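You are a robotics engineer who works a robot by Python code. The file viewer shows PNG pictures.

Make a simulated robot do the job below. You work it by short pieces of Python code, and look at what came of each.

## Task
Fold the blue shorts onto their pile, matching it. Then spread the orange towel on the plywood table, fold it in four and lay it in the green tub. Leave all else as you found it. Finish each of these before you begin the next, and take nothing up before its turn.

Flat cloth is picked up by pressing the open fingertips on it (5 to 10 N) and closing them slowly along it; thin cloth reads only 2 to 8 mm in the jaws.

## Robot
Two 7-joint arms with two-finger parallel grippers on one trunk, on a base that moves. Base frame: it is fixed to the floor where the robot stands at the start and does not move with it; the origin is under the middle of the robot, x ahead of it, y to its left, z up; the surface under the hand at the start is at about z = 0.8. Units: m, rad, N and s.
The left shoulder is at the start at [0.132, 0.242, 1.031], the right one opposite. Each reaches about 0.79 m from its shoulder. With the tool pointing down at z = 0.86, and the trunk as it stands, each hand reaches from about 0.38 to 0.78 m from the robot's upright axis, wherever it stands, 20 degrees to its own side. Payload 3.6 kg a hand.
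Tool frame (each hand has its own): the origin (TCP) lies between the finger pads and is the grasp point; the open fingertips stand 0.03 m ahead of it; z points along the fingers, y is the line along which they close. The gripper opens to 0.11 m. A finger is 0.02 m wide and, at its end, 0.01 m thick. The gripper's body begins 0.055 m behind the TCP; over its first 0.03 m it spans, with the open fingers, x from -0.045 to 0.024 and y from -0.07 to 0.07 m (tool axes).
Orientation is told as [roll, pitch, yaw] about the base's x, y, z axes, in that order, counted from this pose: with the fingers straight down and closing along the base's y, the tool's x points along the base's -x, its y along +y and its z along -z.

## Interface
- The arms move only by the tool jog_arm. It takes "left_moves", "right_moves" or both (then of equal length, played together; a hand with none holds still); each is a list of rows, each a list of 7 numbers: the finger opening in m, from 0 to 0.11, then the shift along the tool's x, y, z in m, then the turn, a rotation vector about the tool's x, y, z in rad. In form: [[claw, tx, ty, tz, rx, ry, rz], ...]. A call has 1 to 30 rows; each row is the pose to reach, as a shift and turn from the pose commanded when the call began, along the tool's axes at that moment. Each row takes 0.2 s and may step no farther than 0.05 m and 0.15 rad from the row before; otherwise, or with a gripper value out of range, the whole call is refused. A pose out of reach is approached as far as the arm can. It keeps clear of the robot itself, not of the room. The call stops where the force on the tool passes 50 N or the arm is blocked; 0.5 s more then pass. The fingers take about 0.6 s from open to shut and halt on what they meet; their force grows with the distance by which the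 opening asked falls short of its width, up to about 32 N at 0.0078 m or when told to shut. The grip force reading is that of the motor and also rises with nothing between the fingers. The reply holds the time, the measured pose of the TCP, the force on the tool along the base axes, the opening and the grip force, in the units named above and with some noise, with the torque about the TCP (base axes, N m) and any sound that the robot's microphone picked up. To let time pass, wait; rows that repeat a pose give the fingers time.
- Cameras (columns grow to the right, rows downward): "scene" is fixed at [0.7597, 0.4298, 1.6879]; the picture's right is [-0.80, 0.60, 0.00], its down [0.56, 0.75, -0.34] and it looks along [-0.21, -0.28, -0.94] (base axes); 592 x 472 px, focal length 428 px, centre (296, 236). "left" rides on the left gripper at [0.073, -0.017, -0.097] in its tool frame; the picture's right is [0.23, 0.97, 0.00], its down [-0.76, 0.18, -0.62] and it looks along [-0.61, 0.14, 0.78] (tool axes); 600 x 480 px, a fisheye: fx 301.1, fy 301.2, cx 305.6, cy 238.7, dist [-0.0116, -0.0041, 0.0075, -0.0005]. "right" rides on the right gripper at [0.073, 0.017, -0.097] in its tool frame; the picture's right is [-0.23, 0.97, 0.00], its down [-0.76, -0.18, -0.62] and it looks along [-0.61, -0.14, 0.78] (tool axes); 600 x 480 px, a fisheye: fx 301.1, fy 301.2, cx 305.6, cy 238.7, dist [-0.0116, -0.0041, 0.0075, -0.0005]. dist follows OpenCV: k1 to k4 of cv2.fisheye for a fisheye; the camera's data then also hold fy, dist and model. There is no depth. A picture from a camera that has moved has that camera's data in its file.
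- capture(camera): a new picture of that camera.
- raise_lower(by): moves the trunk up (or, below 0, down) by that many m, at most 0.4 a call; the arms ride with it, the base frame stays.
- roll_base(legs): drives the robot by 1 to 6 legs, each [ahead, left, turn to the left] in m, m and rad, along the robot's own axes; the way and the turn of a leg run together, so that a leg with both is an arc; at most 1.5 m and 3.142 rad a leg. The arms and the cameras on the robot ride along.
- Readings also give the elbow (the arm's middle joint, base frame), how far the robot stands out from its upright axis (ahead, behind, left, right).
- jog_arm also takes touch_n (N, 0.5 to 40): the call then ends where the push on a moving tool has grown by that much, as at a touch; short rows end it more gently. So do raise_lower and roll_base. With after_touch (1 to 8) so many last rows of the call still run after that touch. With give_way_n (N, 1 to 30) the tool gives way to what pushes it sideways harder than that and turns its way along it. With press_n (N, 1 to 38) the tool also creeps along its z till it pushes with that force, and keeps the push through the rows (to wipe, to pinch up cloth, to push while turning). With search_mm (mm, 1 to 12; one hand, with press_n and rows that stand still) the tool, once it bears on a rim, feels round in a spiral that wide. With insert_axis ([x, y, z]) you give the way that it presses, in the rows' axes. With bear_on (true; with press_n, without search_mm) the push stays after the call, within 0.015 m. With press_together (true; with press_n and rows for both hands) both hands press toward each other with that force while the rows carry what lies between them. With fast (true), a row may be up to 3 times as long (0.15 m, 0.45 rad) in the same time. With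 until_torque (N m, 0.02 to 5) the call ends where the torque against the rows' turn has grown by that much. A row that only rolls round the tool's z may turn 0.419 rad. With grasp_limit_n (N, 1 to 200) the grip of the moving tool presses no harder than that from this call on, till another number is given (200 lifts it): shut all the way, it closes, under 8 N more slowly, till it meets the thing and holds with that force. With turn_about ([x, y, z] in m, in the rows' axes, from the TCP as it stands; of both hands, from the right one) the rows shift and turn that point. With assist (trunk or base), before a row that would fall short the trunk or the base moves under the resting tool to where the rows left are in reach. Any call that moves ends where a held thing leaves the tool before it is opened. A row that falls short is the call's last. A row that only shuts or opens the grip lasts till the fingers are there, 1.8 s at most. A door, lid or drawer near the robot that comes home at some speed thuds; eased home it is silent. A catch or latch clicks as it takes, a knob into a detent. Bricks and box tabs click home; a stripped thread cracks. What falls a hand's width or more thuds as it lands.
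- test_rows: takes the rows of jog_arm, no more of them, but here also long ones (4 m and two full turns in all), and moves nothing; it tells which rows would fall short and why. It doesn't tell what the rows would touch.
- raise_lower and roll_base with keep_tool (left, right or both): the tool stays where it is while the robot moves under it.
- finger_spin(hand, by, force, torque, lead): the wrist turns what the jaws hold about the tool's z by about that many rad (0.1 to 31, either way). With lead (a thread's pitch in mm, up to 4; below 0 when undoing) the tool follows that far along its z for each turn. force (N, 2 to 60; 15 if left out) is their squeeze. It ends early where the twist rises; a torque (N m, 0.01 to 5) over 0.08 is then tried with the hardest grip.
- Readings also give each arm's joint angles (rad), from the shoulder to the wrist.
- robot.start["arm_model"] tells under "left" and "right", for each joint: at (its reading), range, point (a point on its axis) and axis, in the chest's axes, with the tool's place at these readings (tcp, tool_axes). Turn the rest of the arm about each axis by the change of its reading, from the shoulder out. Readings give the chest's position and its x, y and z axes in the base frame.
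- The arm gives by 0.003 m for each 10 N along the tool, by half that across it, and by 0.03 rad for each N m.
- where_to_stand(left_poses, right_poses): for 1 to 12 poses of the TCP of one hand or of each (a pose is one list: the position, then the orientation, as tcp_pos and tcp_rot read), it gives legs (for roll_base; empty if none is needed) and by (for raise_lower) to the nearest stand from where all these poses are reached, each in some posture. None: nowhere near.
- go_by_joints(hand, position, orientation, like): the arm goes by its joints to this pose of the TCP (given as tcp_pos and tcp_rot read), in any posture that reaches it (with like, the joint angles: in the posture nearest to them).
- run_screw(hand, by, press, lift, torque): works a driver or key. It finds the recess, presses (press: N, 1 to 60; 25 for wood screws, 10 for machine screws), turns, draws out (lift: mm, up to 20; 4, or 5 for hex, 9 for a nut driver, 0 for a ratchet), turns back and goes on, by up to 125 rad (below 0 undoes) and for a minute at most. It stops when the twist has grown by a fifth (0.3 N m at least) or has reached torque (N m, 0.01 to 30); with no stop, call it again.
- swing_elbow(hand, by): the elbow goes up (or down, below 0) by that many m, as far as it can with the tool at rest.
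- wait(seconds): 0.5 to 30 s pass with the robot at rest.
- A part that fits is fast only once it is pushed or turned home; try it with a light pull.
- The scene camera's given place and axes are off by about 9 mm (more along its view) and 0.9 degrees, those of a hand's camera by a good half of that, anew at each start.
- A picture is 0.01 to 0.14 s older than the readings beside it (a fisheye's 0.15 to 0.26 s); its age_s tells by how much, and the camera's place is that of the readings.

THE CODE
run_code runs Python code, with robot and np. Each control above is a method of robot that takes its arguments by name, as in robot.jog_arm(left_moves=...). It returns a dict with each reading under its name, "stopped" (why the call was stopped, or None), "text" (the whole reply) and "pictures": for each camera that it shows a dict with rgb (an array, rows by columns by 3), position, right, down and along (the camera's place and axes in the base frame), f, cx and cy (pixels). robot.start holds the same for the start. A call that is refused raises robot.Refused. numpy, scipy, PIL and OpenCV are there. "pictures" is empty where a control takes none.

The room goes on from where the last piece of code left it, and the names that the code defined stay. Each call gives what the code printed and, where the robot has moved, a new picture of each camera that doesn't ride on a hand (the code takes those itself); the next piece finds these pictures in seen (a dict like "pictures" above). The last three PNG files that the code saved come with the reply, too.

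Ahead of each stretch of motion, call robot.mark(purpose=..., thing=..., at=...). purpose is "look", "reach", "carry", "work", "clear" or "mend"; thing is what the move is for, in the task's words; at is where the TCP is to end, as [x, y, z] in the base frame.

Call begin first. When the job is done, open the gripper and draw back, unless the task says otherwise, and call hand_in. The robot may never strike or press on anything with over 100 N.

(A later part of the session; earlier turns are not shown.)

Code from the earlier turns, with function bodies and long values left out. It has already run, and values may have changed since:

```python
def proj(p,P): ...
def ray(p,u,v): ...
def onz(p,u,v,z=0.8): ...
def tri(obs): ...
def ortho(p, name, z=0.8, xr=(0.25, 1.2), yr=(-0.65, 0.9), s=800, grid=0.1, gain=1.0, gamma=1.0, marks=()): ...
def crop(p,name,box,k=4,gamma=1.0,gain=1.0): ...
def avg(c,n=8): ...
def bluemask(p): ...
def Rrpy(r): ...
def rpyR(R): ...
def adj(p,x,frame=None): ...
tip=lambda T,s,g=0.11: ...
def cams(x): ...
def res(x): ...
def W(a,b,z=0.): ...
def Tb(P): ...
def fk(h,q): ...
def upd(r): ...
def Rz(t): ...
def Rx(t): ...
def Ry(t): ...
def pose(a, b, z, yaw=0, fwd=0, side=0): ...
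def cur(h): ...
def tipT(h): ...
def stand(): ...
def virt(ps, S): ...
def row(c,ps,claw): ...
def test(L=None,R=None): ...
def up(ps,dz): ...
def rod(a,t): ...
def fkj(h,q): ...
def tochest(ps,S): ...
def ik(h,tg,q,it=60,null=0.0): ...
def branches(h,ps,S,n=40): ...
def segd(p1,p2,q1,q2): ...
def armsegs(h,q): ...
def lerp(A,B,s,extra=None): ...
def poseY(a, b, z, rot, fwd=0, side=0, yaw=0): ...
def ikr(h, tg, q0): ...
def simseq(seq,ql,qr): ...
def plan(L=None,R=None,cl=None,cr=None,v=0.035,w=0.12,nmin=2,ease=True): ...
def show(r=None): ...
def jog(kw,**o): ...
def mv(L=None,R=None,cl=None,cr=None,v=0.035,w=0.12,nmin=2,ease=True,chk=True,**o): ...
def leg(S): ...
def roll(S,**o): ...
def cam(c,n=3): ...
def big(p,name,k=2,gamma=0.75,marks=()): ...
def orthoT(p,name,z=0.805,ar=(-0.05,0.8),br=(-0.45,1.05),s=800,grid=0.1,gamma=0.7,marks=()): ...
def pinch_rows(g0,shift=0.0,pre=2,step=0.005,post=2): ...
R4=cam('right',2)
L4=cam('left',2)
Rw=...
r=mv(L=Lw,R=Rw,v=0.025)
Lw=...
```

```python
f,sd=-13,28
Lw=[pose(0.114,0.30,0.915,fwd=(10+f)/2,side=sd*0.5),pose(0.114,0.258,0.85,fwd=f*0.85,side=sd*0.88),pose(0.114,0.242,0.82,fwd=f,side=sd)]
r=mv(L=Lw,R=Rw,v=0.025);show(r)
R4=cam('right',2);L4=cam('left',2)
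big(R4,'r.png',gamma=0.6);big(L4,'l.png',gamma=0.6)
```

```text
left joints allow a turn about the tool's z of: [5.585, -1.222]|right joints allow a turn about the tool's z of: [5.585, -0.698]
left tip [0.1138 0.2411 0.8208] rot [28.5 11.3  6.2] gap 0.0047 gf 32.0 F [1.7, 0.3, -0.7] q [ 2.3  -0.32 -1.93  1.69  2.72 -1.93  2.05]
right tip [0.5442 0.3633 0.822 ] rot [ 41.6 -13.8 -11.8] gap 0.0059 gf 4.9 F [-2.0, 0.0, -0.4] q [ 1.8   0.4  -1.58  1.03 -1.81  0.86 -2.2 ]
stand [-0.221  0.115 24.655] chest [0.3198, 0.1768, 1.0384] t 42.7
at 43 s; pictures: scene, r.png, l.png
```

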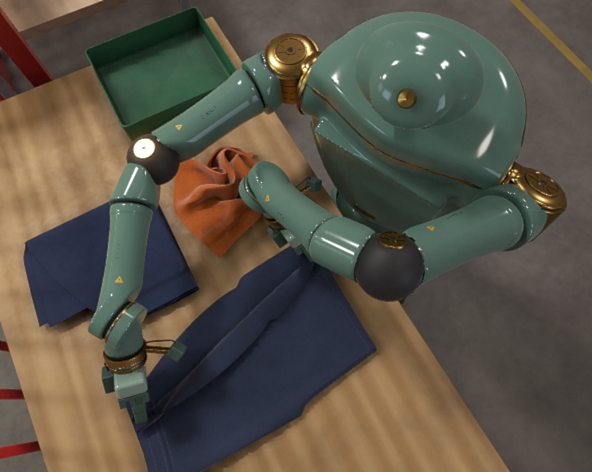

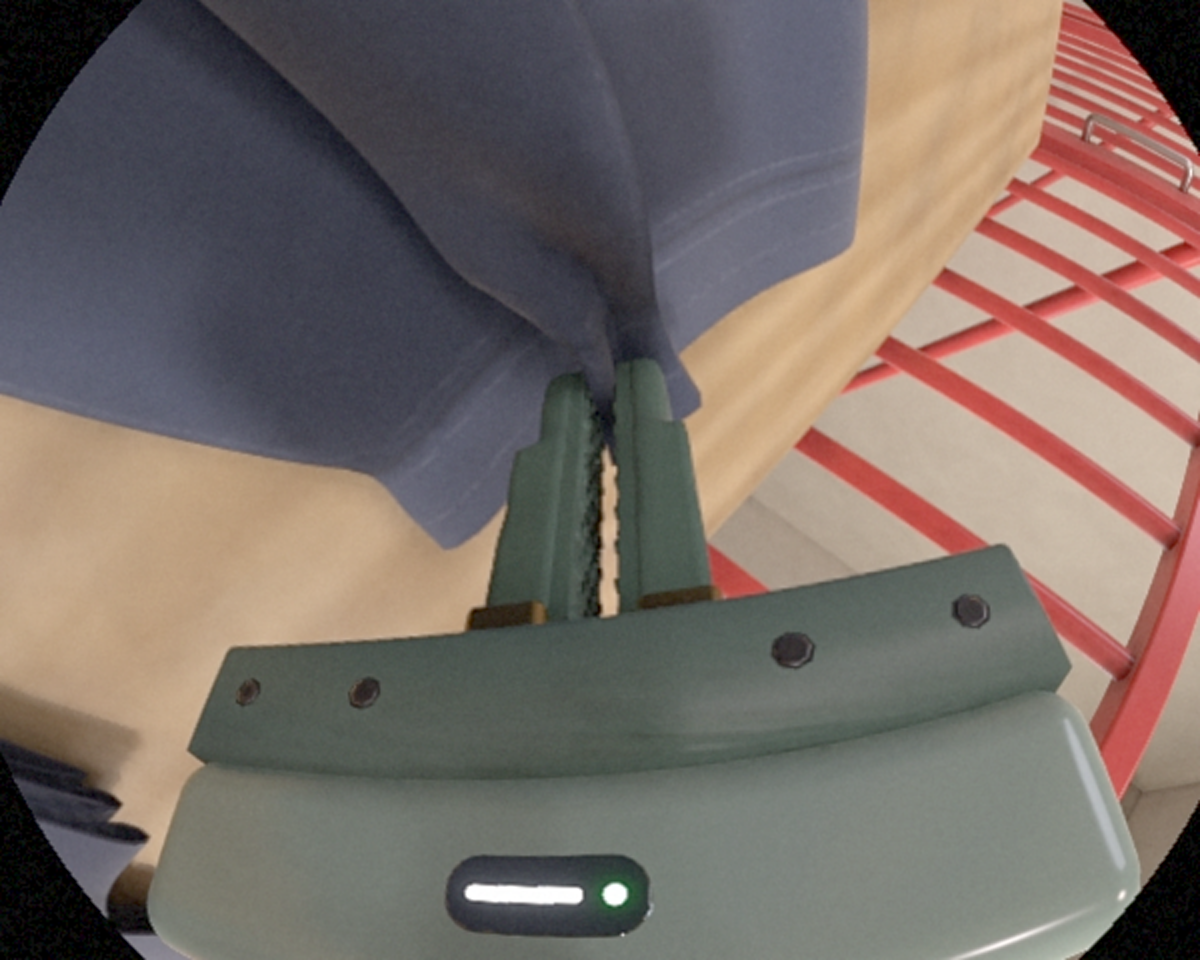

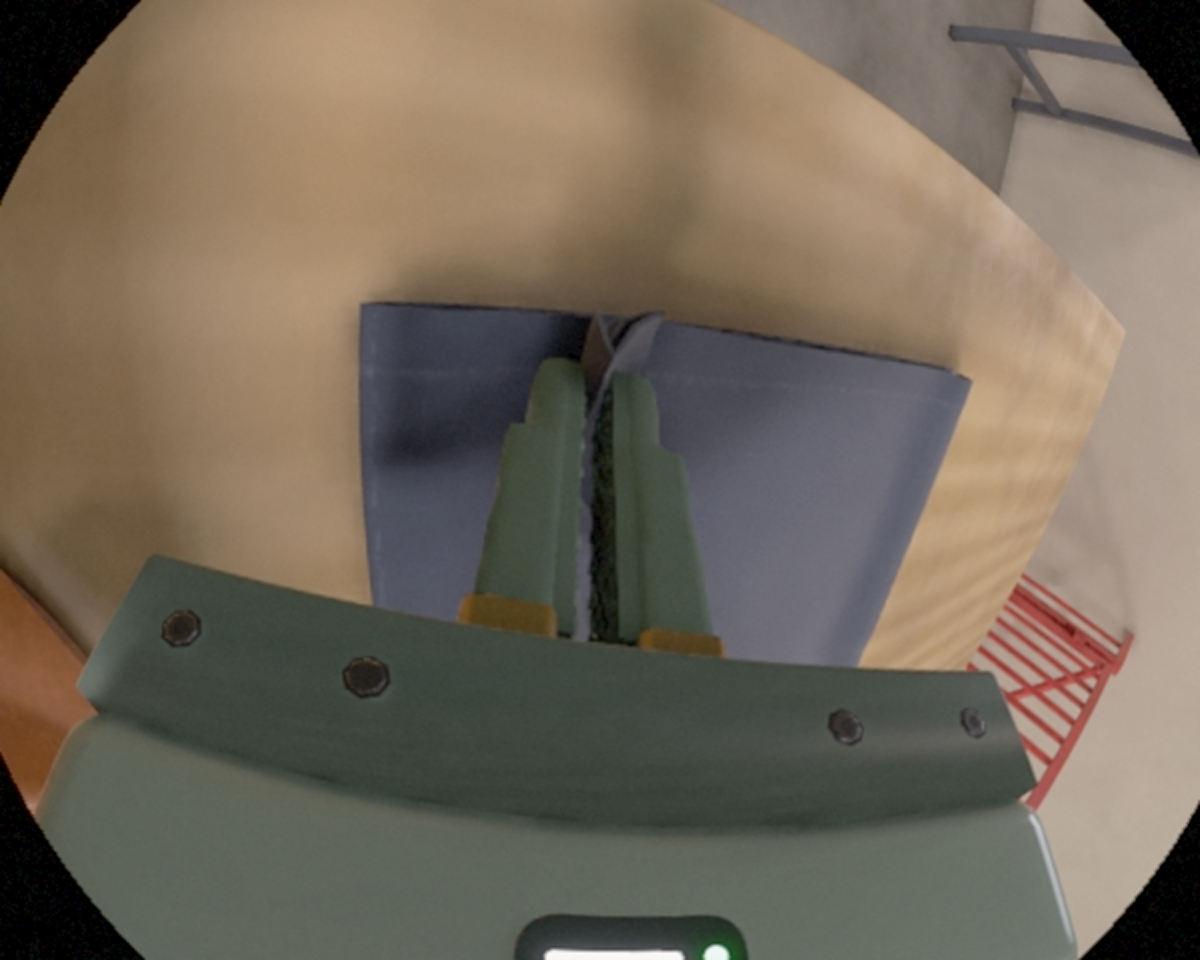

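```python
robot.mark(purpose='clear',thing='blue shorts',at=list(map(float,pose(0.13,0.235,0.89)[0])))
Lw=[pose(0.114,0.238,0.826,fwd=f,side=sd),pose(0.116,0.218,0.835,fwd=f,side=24),pose(0.12,0.205,0.855,fwd=f,side=17),pose(0.135,0.21,0.895,fwd=f,side=10)]
Rw=[pose(0.545,0.360,0.831,fwd=18,side=40),pose(0.545,0.338,0.84,fwd=18,side=40),pose(0.54,0.32,0.86,fwd=18,side=35),pose(0.53,0.31,0.90,fwd=18,side=25)]
kw=plan(Lw,Rw,cl=[0.035,0.042,0.042,0.042],cr=[0.035,0.042,0.042,0.042],v=0.012)
# let the fingers open first
for h,g in (('left',0.02),('right',0.02)):
    kw[h+'_moves']=[[g,0,0.002,-0.002,0,0,0]]+kw[h+'_moves']
    for q in kw[h+'_moves']: q[0]=0.042 if q[0]>0.036 else max(q[0],0.02)
    kw[h+'_moves'][1][0]=0.03;kw[h+'_moves'][2][0]=0.042
    for q in kw[h+'_moves'][3:]: q[0]=0.042
print(np.round(kw['left_moves'],3));print(robot.test_rows(**kw)['text'])
if 'every row' in robot.test_rows(**kw)['text']:
    r=jog(kw);show(r)
R4=cam('right',2);L4=cam('left',2)
big(R4,'r.png',gamma=0.6);big(L4,'l.png',gamma=0.6)
```

```text
[[ 0.02   0.     0.002 -0.002  0.     0.     0.   ]
 [ 0.03   0.    -0.    -0.003 -0.002  0.001  0.001]
 [ 0.042  0.001 -0.002 -0.009  0.002  0.002  0.003]
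 [ 0.042  0.002 -0.009 -0.017  0.034  0.002  0.011]
 [ 0.042  0.003 -0.012 -0.025  0.075  0.003  0.02 ]
 [ 0.042  0.004 -0.011 -0.035  0.125  0.003  0.031]
 [ 0.042  0.004 -0.011 -0.044  0.175  0.003  0.042]
 [ 0.042  0.004 -0.009 -0.053  0.212  0.003  0.051]
 [ 0.042  0.003 -0.004 -0.062  0.245  0.003  0.059]
 [ 0.042  0.001  0.004 -0.071  0.274  0.003  0.065]
 [ 0.042 -0.002  0.012 -0.078  0.296  0.003  0.07 ]
 [ 0.042 -0.003  0.016 -0.081  0.304  0.003  0.072]]
every row is in reach
left joints allow a turn about the tool's z of: [5.411, -1.222]|right joints allow a turn about the tool's z of: [5.585, -0.698]
left tip [0.1353 0.2105 0.8943] rot [10.5 12.9  2.4] gap 0.0418 gf 0.0 F [-0.3, -0.5, -0.8] q [ 2.32 -0.15 -1.7   1.66  2.79 -1.93  1.93]
right tip [0.5315 0.31   0.8997] rot [ 26.  -16.2  -7.8] gap 0.0418 gf 0.1 F [-0.2, 0.2, -0.2] q [ 2.07  0.44 -1.72  1.13 -1.85  1.25 -2.28]
stand [-0.221  0.115 24.655] chest [0.3207, 0.1767, 1.0375] t 46.1
at 46 s; pictures: scene, r.png, l.png
```

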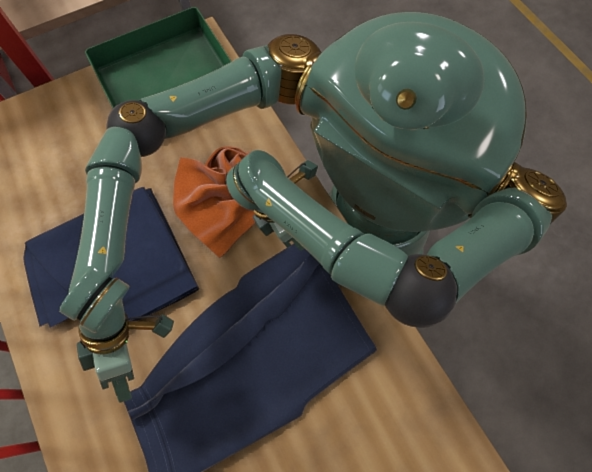

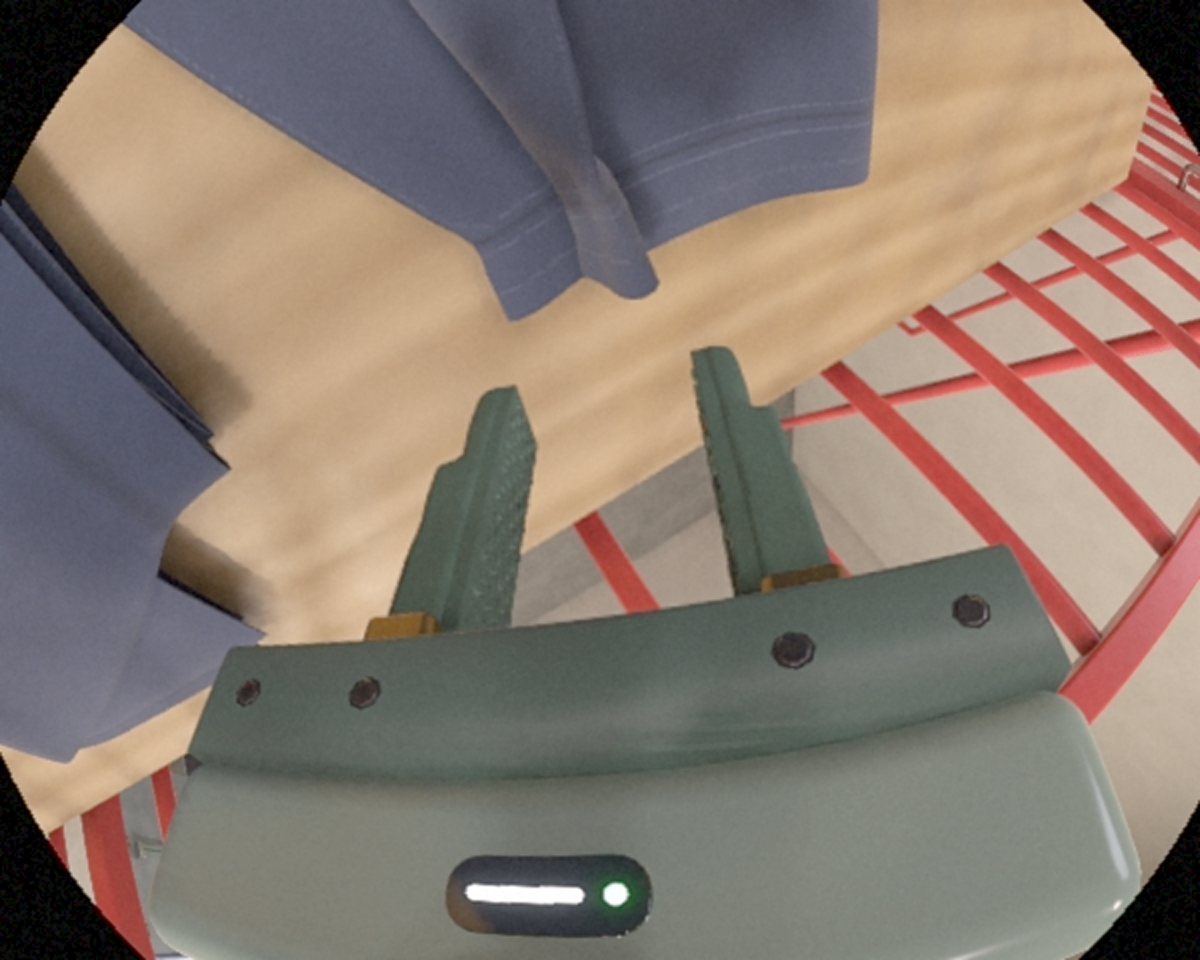

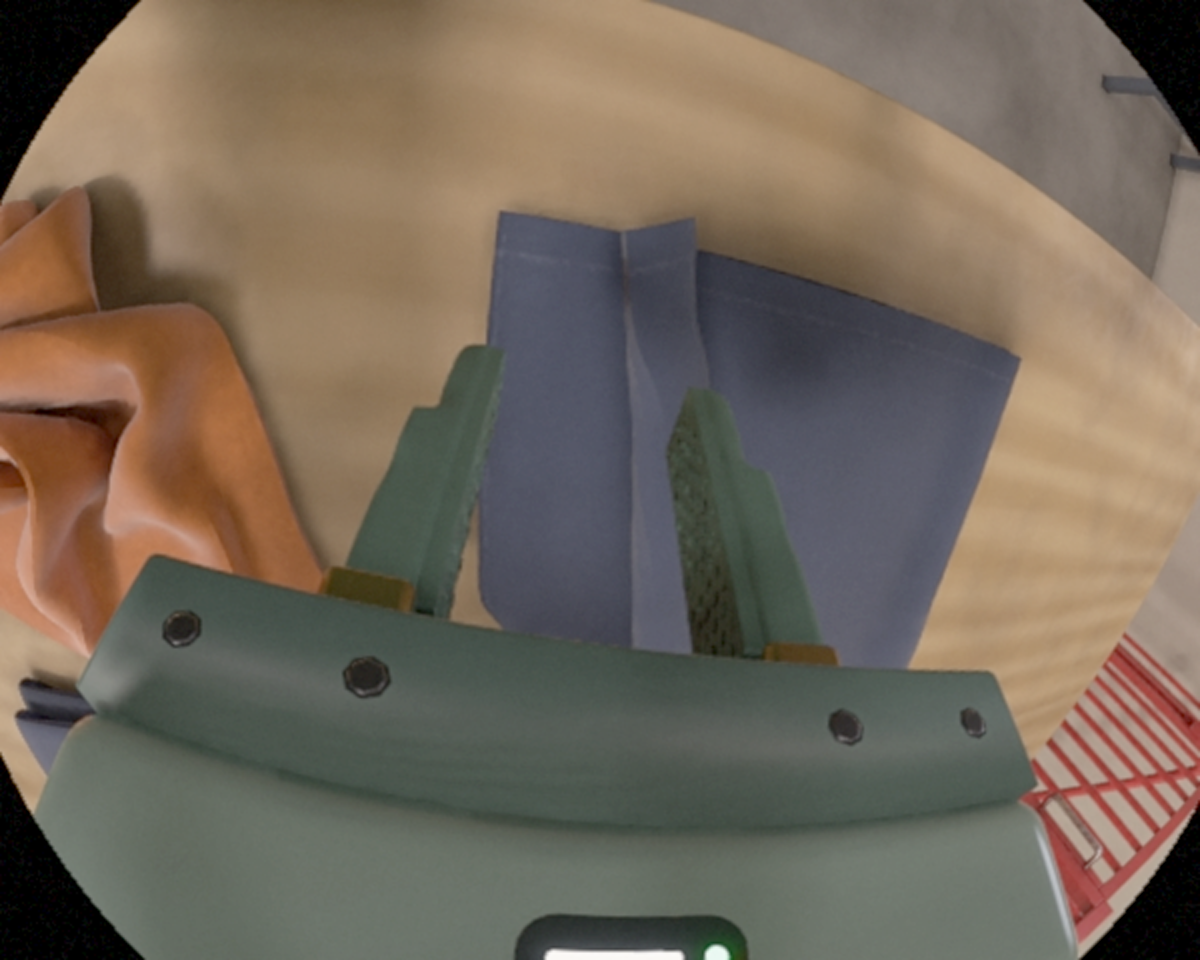

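```python
S5=cam('scene',12);R5=cam('right',6);L5=cam('left',6)
orthoT(S5,'o_s.png',z=0.812,ar=(0.03,0.63),br=(0.1,0.58),s=1800,grid=0.05,gamma=0.5)
crop(S5,'c1.png',(110,220,400,472),4,gamma=0.5)
crop(R5,'c2.png',(160,0,450,180),4,gamma=0.6)
```

```text
at 46 s; pictures: o_s.png, c1.png, c2.png
```

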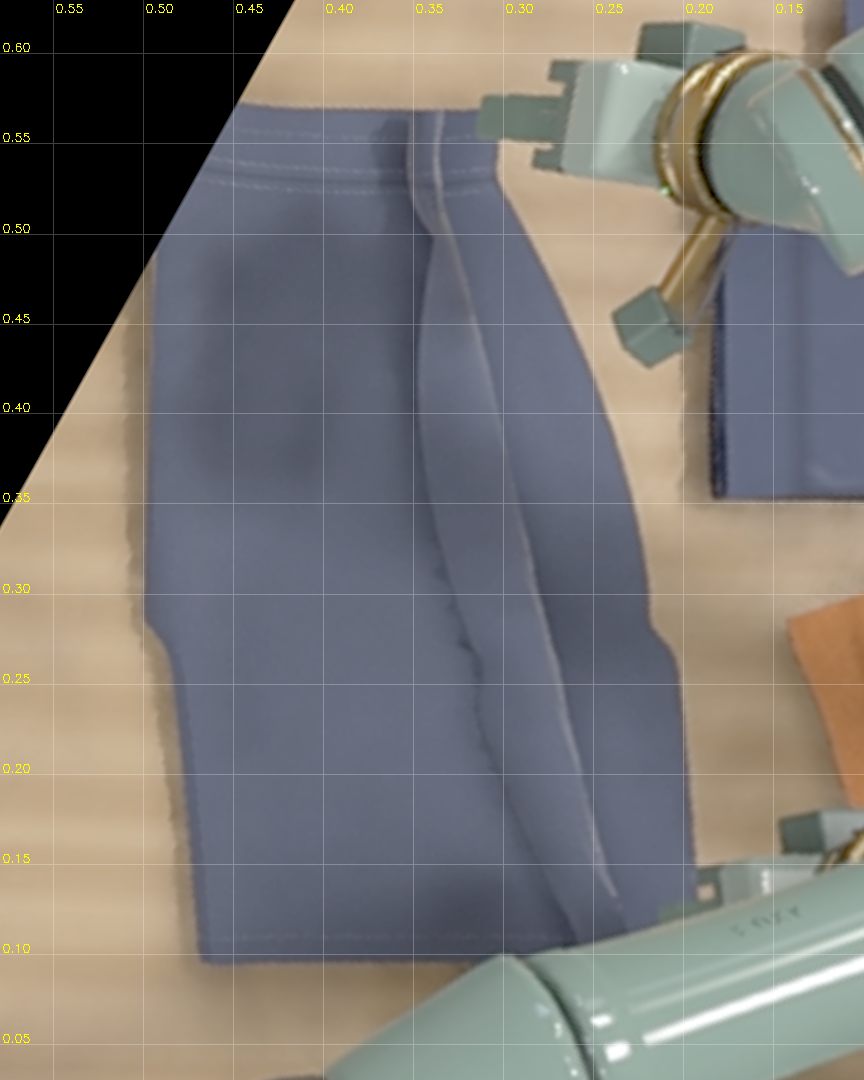

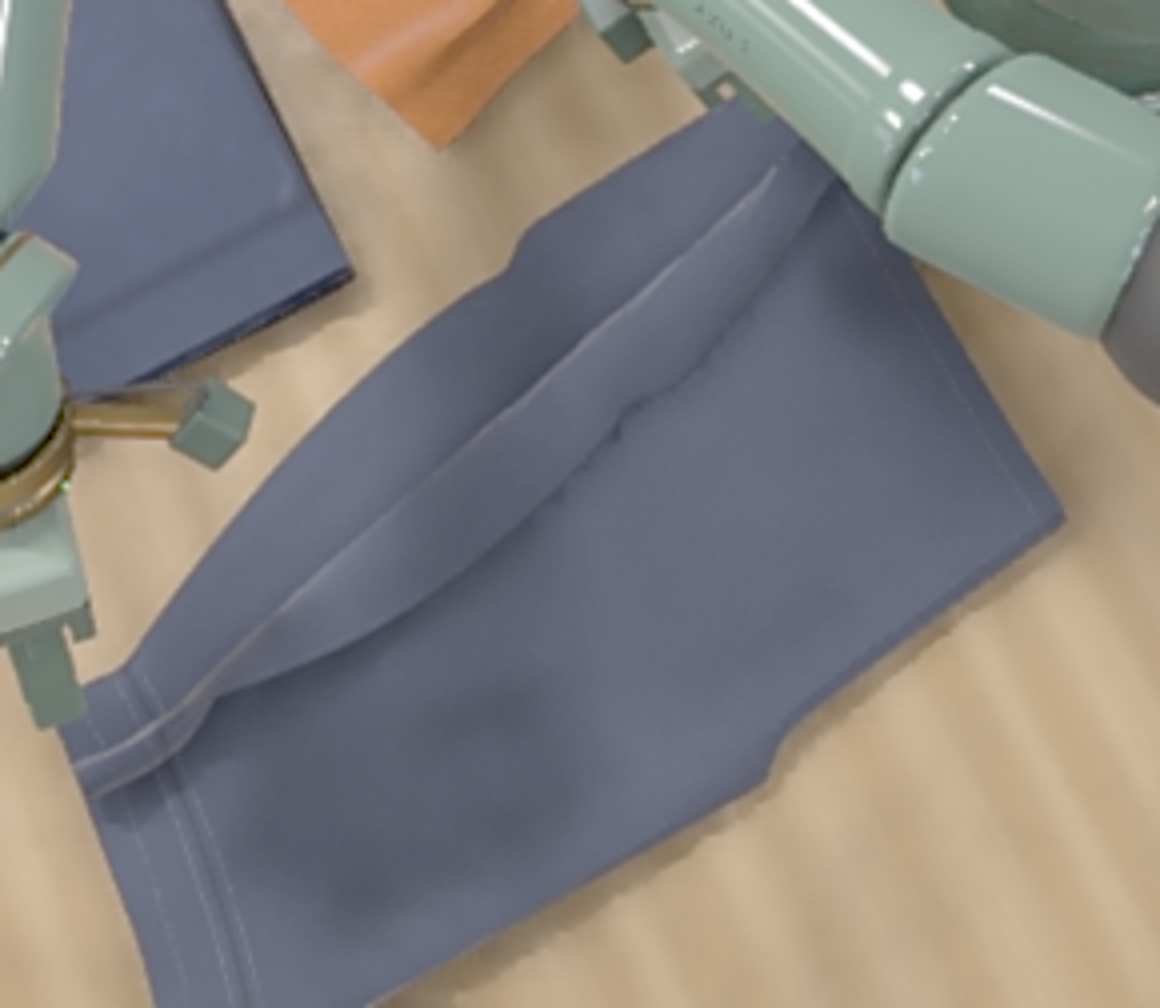

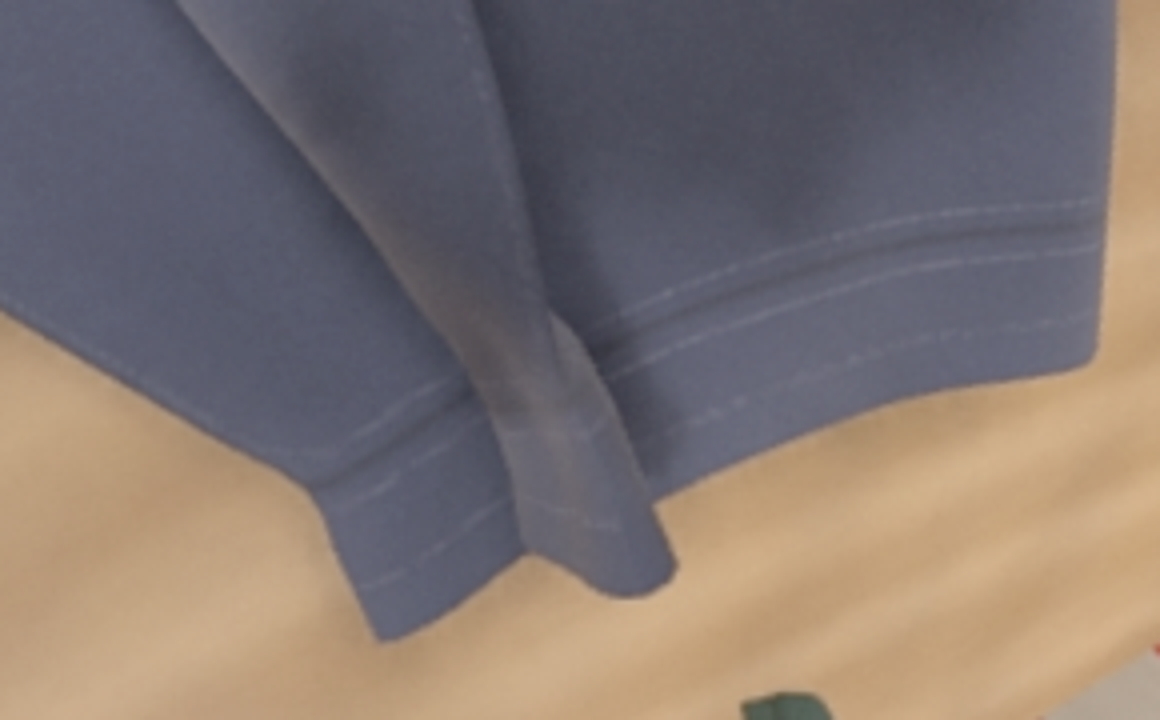

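```python
robot.mark(purpose='mend',thing='blue shorts',at=list(map(float,poseY(0.335,0.362,0.811,-78,fwd=10)[0])))
Lw=[poseY(0.135,0.36,0.925,-15,fwd=-3),poseY(0.14,0.50,0.93,-35,fwd=3),poseY(0.15,0.55,0.93,-45,fwd=5)]
Rw=[poseY(0.47,0.31,0.905,-25,fwd=15,side=15),poseY(0.36,0.35,0.875,-65,fwd=11,side=3),poseY(0.335,0.362,0.822,-78,fwd=10)]
r=mv(L=Lw,R=Rw,cr=[0.07,0.11,0.11],v=0.04,w=0.13);show(r)
R4=cam('right',2);big(R4,'r.png',gamma=0.6)
```

```text
left joints allow a turn about the tool's z of: [4.014, -3.142]|right joints allow a turn about the tool's z of: [4.189, -2.094]
left tip [0.1494 0.5508 0.9295] rot [ -0.3  -5.  -44.8] gap 0.0418 gf 0.1 F [0.2, -0.7, -1.6] q [ 1.94  0.92 -1.26  1.9   2.58 -2.28  0.63]
right tip [0.3338 0.3627 0.8221] rot [ -0.2 -10.  -78.2] gap 0.1097 gf 0.2 F [-0.2, 1.4, -0.4] q [ 2.06 -0.05 -1.88  1.01 -1.92  1.91 -0.95]
stand [-0.221  0.115 24.655] chest [0.3204, 0.1771, 1.0377] t 49.1
at 49 s; pictures: scene, r.png
```

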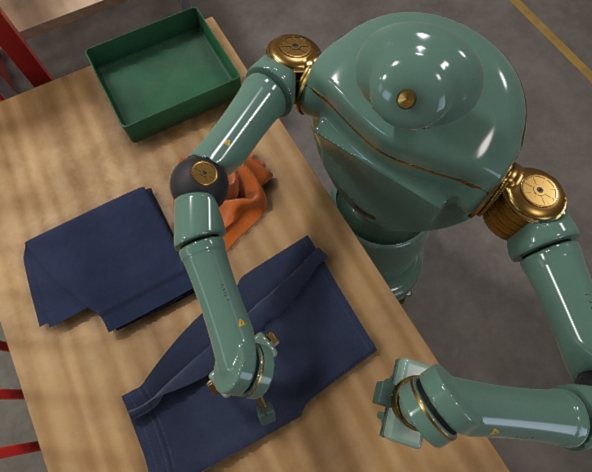

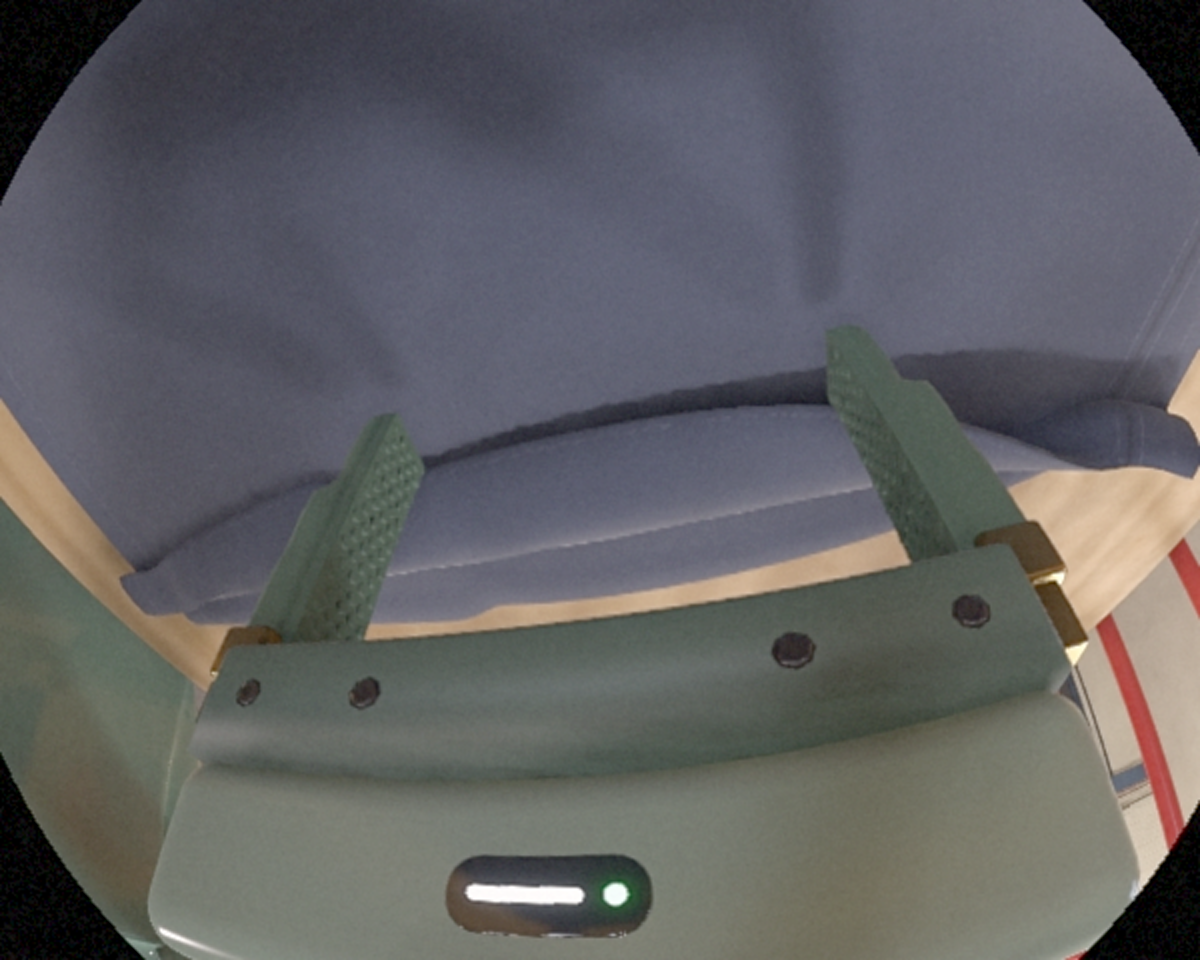

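```python
r=mv(R=[poseY(0.334,0.362,0.802,-78,fwd=10)],v=0.004,ease=False,touch_n=2.0);show(r)
zc=tipT('right')[2];print(zc)
R4=cam('right',2);big(R4,'r.png',gamma=0.6)
```

```text
right joints allow a turn about the tool's z of: [4.189, -2.094]|stopped in row 6 (right hand): the force on the tool changed by as much as was asked; the commanded pose now lies on the row's line, as far along as the tool got
STOPPED: stopped in row 6 (right hand): the force on the tool changed by as much as was asked; the commanded pose now lies on the row's line, as far along as the tool got
left tip [0.1502 0.5506 0.9295] rot [ -0.2  -4.9 -44.8] gap 0.0418 gf 0.1 F [0.3, -0.8, -1.3] q [ 1.94  0.92 -1.26  1.9   2.57 -2.28  0.63]
right tip [0.3342 0.3618 0.8045] rot [ -0.2  -9.9 -77.7] gap 0.1097 gf 0.0 F [0.1, 0.7, 1.4] q [ 2.03 -0.05 -1.88  1.01 -1.93  1.87 -0.93]
stand [-0.221  0.115 24.655] chest [0.3205, 0.1771, 1.0376] t 51.1
0.8045479494198596
at 51 s; pictures: scene, r.png
```

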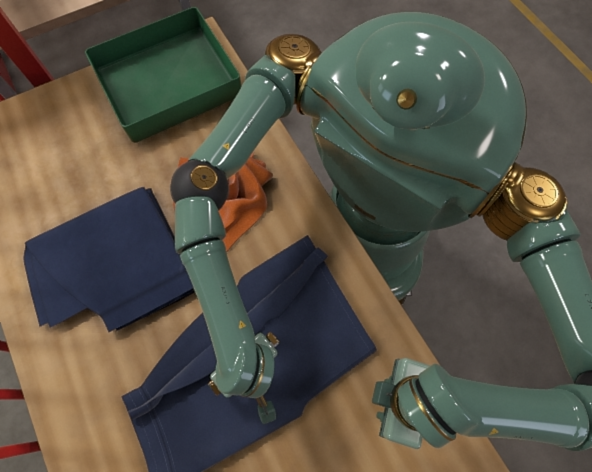

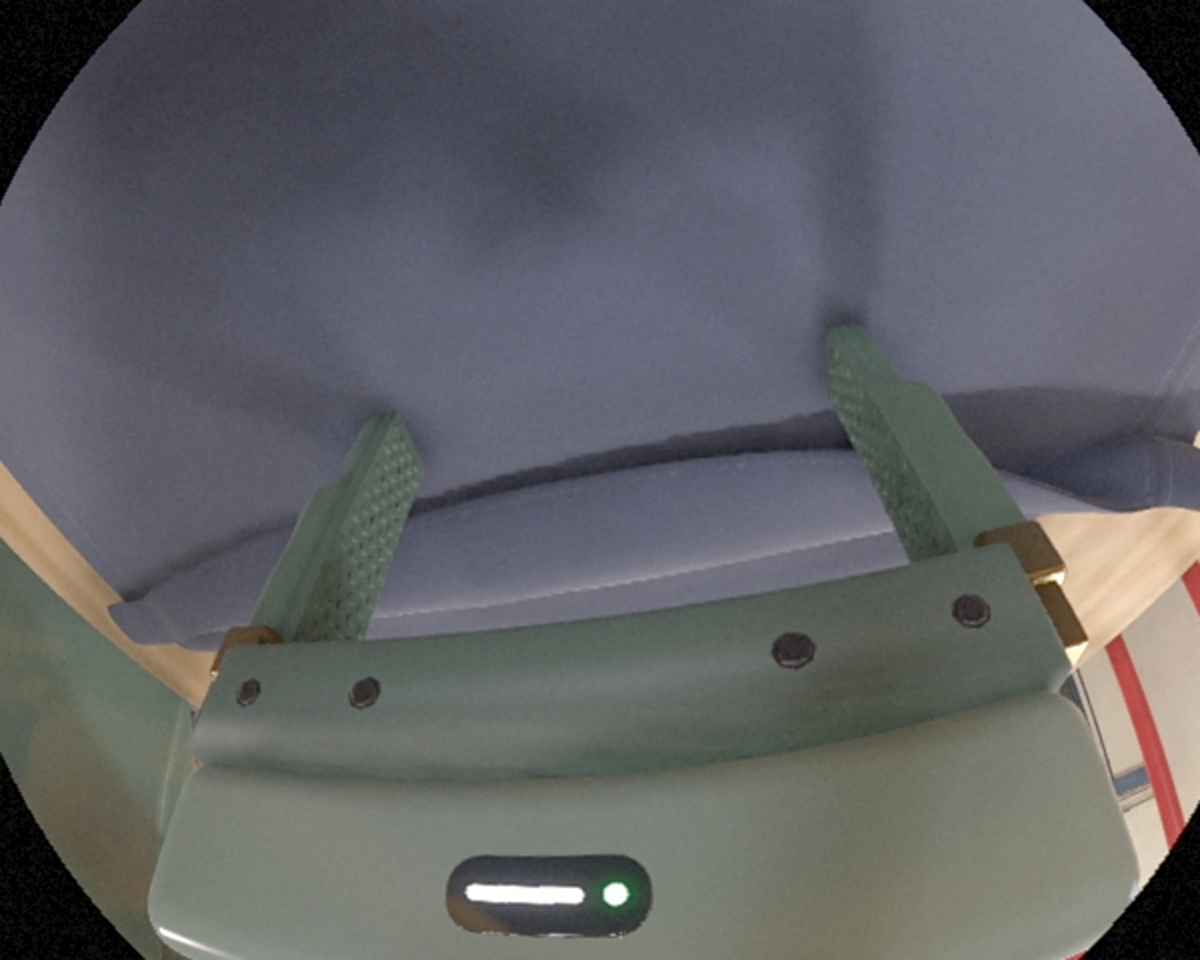

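```python
def along(d,z): return poseY(0.334+0.2*d,0.362-0.98*d,z,-78,fwd=10)
r=mv(R=[along(0.008,0.8085),along(0.04,0.809),along(0.08,0.811)],v=0.012);show(r)
R4=cam('right',2);big(R4,'r.png',gamma=0.6)
L4=cam('left',2);big(L4,'l.png',gamma=0.6)
```

```text
right joints allow a turn about the tool's z of: [4.189, -2.094]
left tip [0.1503 0.5506 0.9295] rot [ -0.2  -4.9 -44.8] gap 0.0418 gf 0.0 F [0.5, -0.7, -1.3] q [ 1.94  0.92 -1.26  1.9   2.57 -2.28  0.63]
right tip [0.3497 0.2839 0.8104] rot [  0.2  -9.9 -78.1] gap 0.1097 gf 0.0 F [-0.1, 0.1, 0.1] q [ 2.09  0.23 -1.89  1.37 -1.95  1.83 -0.83]
stand [-0.221  0.115 24.655] chest [0.3205, 0.1771, 1.0376] t 53.2
at 53 s; pictures: scene, r.png, l.png
```

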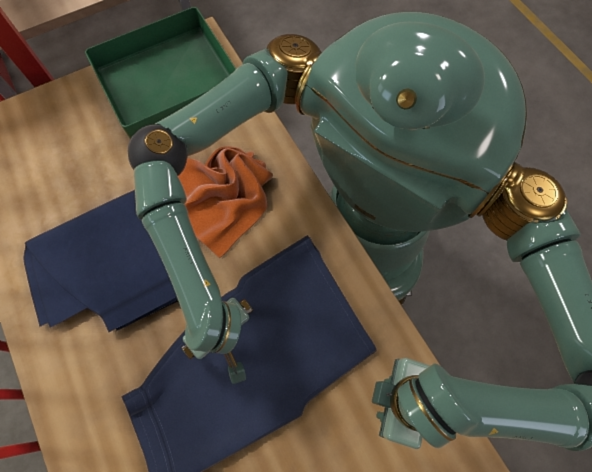

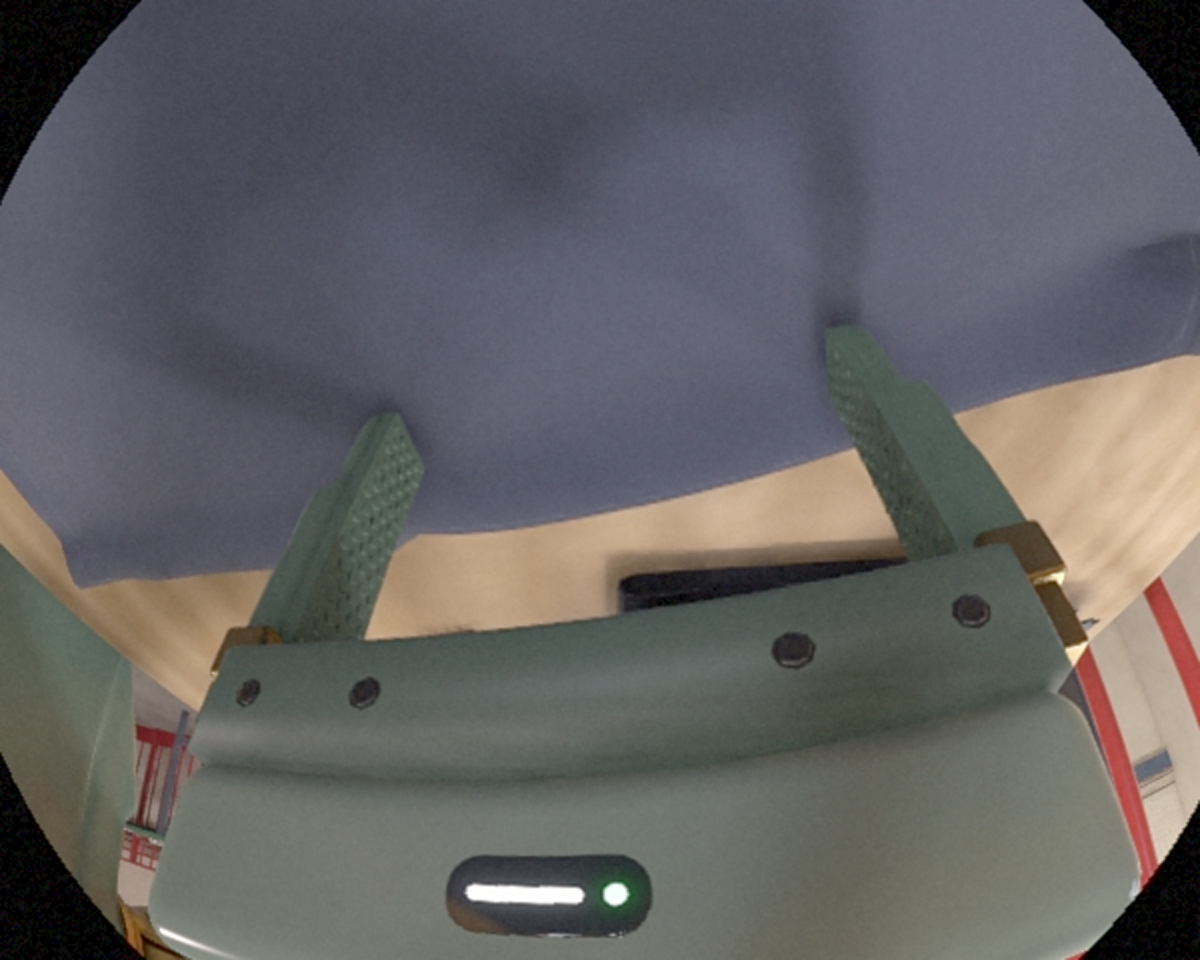

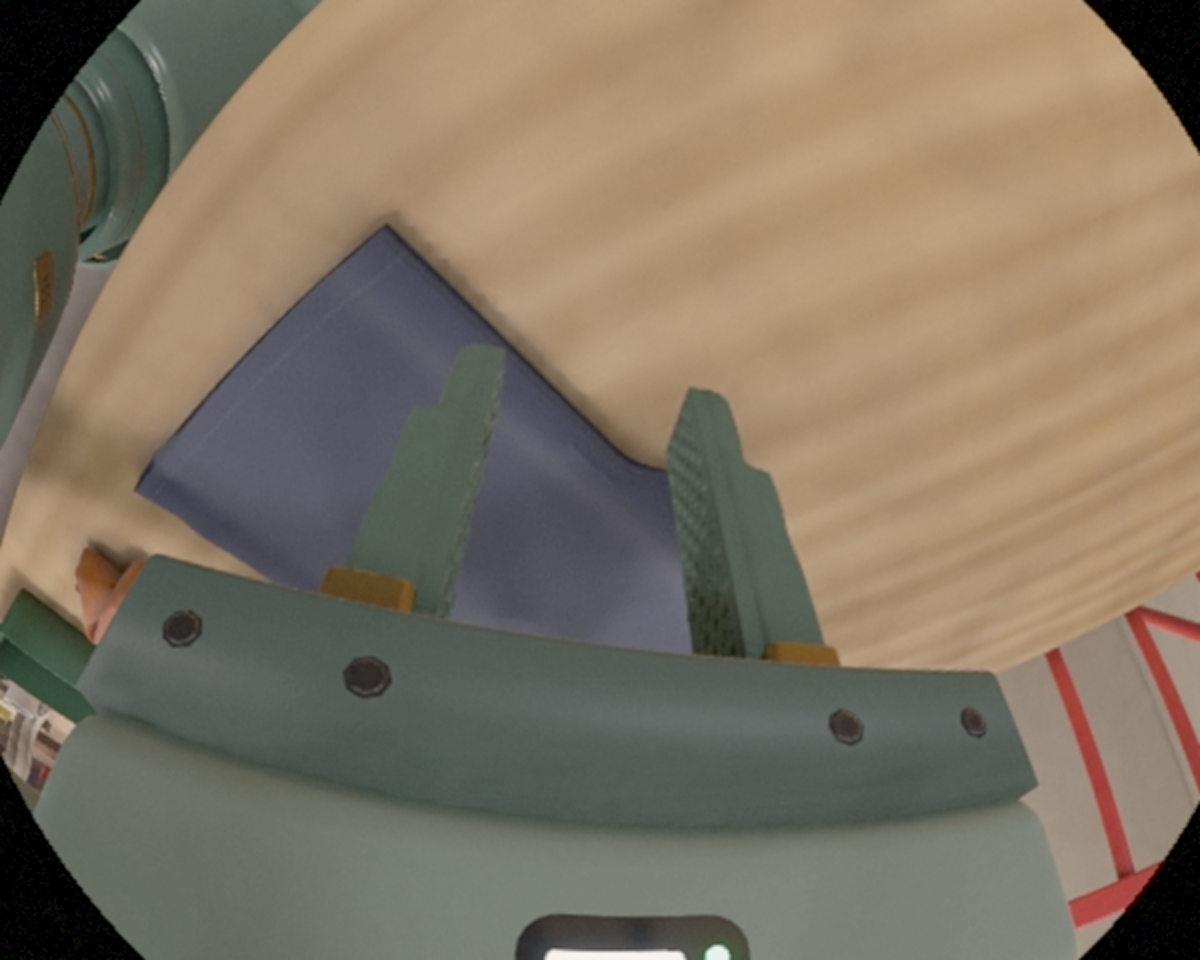

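```python
S5=cam('scene',12)
orthoT(S5,'o_s.png',z=0.808,ar=(0.03,0.63),br=(0.1,0.58),s=1800,grid=0.05,gamma=0.5)
crop(S5,'c1.png',(110,350,200,450),9,gamma=0.5)
R5=cam('right',6);crop(R5,'c2.png',(480,60,600,240),6,gamma=0.6)
```

```text
at 53 s; pictures: o_s.png, c1.png, c2.png
```

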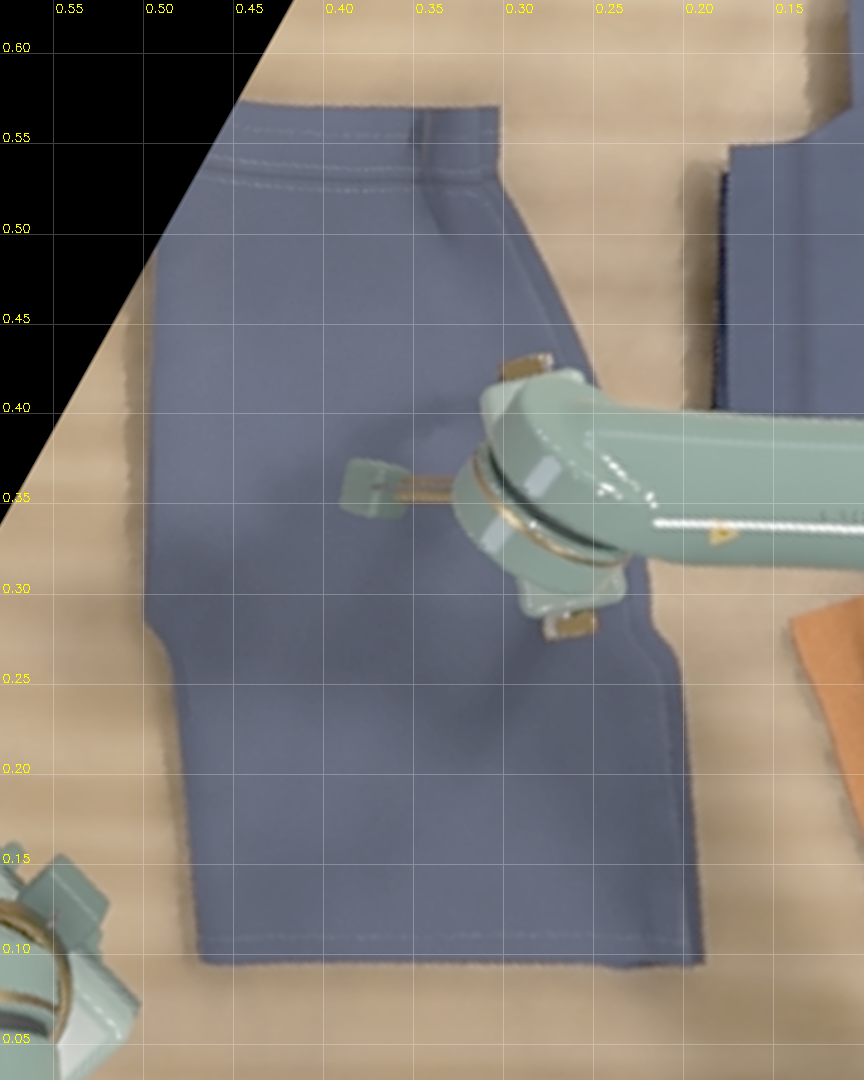

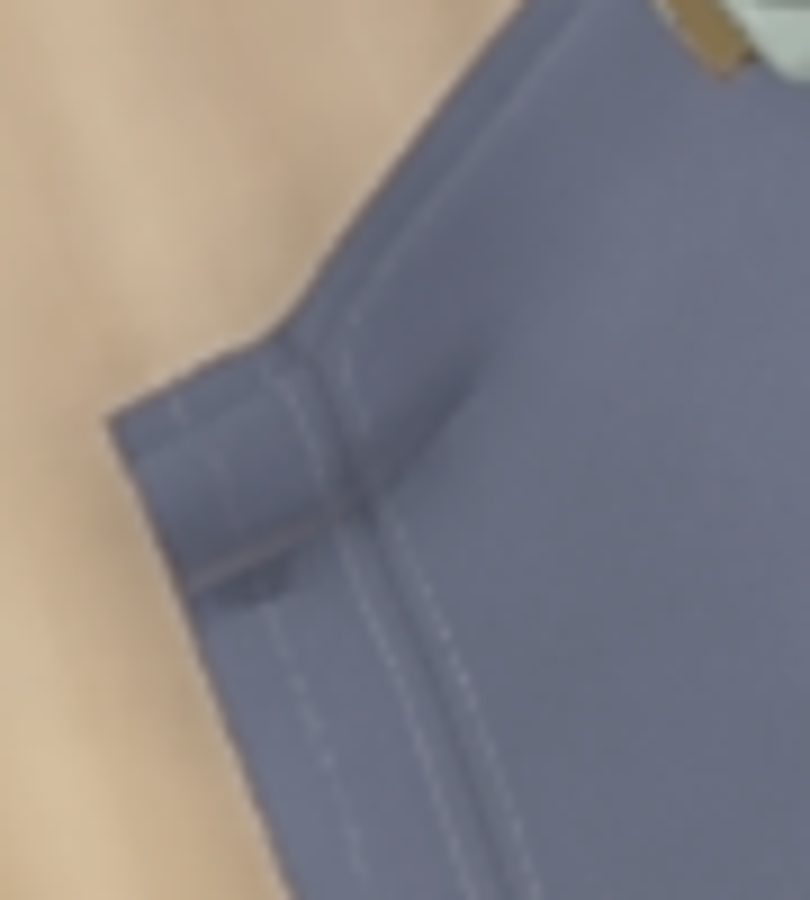

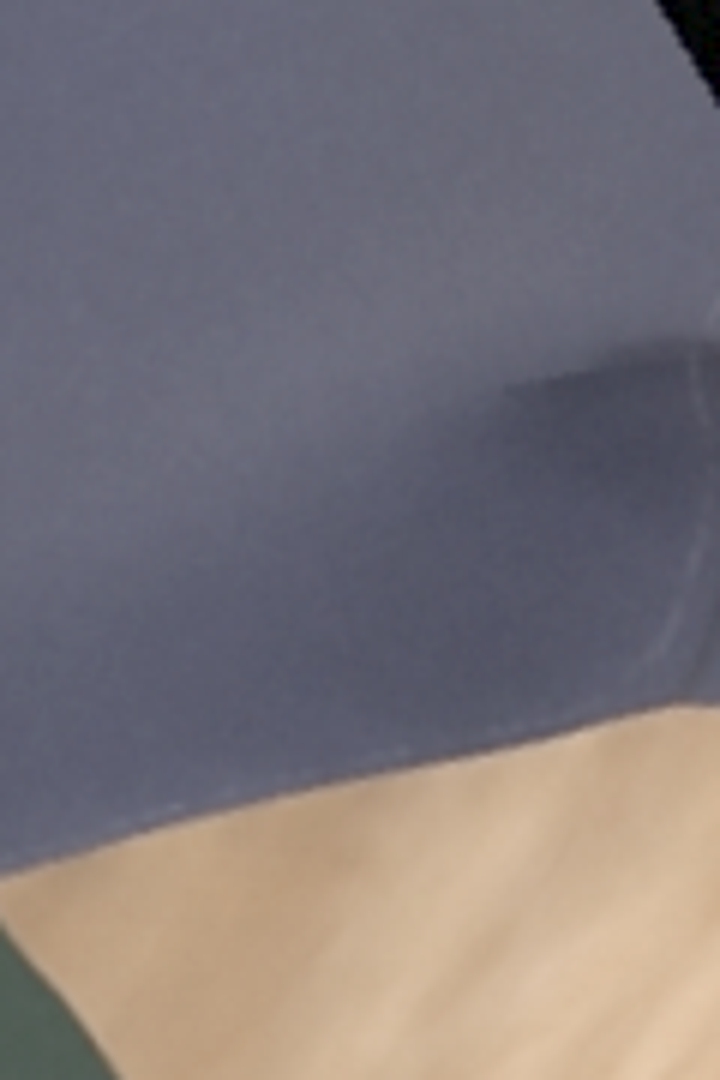

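```python
robot.mark(purpose='reach',thing='blue shorts',at=list(map(float,poseY(0.30,0.256,0.805,-90,fwd=15)[0])))
Lw=[poseY(0.22,0.51,0.90,-68,fwd=10),poseY(0.29,0.475,0.85,-88,fwd=14),poseY(0.30,0.468,0.820,-90,fwd=15)]
Rw=[poseY(0.335,0.275,0.83,-82,fwd=12),poseY(0.305,0.259,0.83,-89,fwd=15),poseY(0.30,0.255,0.817,-90,fwd=15)]
r=mv(L=Lw,R=Rw,cl=[0.055]*3,cr=[0.07,0.055,0.055],v=0.03);show(r)
R4=cam('right',2);big(R4,'r.png',gamma=0.6)
L4=cam('left',2);big(L4,'l.png',gamma=0.6)
```

```text
left joints allow a turn about the tool's z of: [2.967, -4.014]|right joints allow a turn about the tool's z of: [4.014, -2.443]
left tip [0.2998 0.4673 0.8199] rot [  0.  -14.9 -89.9] gap 0.0549 gf 0.0 F [0.6, -1.2, -2.0] q [ 1.56  0.34 -0.97  1.27  2.2  -2.3  -0.33]
right tip [0.3005 0.2553 0.8166] rot [  0.1 -15.2 -90.1] gap 0.0546 gf 0.1 F [-0.2, 0.5, 0.2] q [ 2.12  0.26 -1.89  1.56 -1.94  1.94 -0.53]
stand [-0.221  0.115 24.655] chest [0.3208, 0.177, 1.037] t 55.6
at 56 s; pictures: scene, r.png, l.png
```

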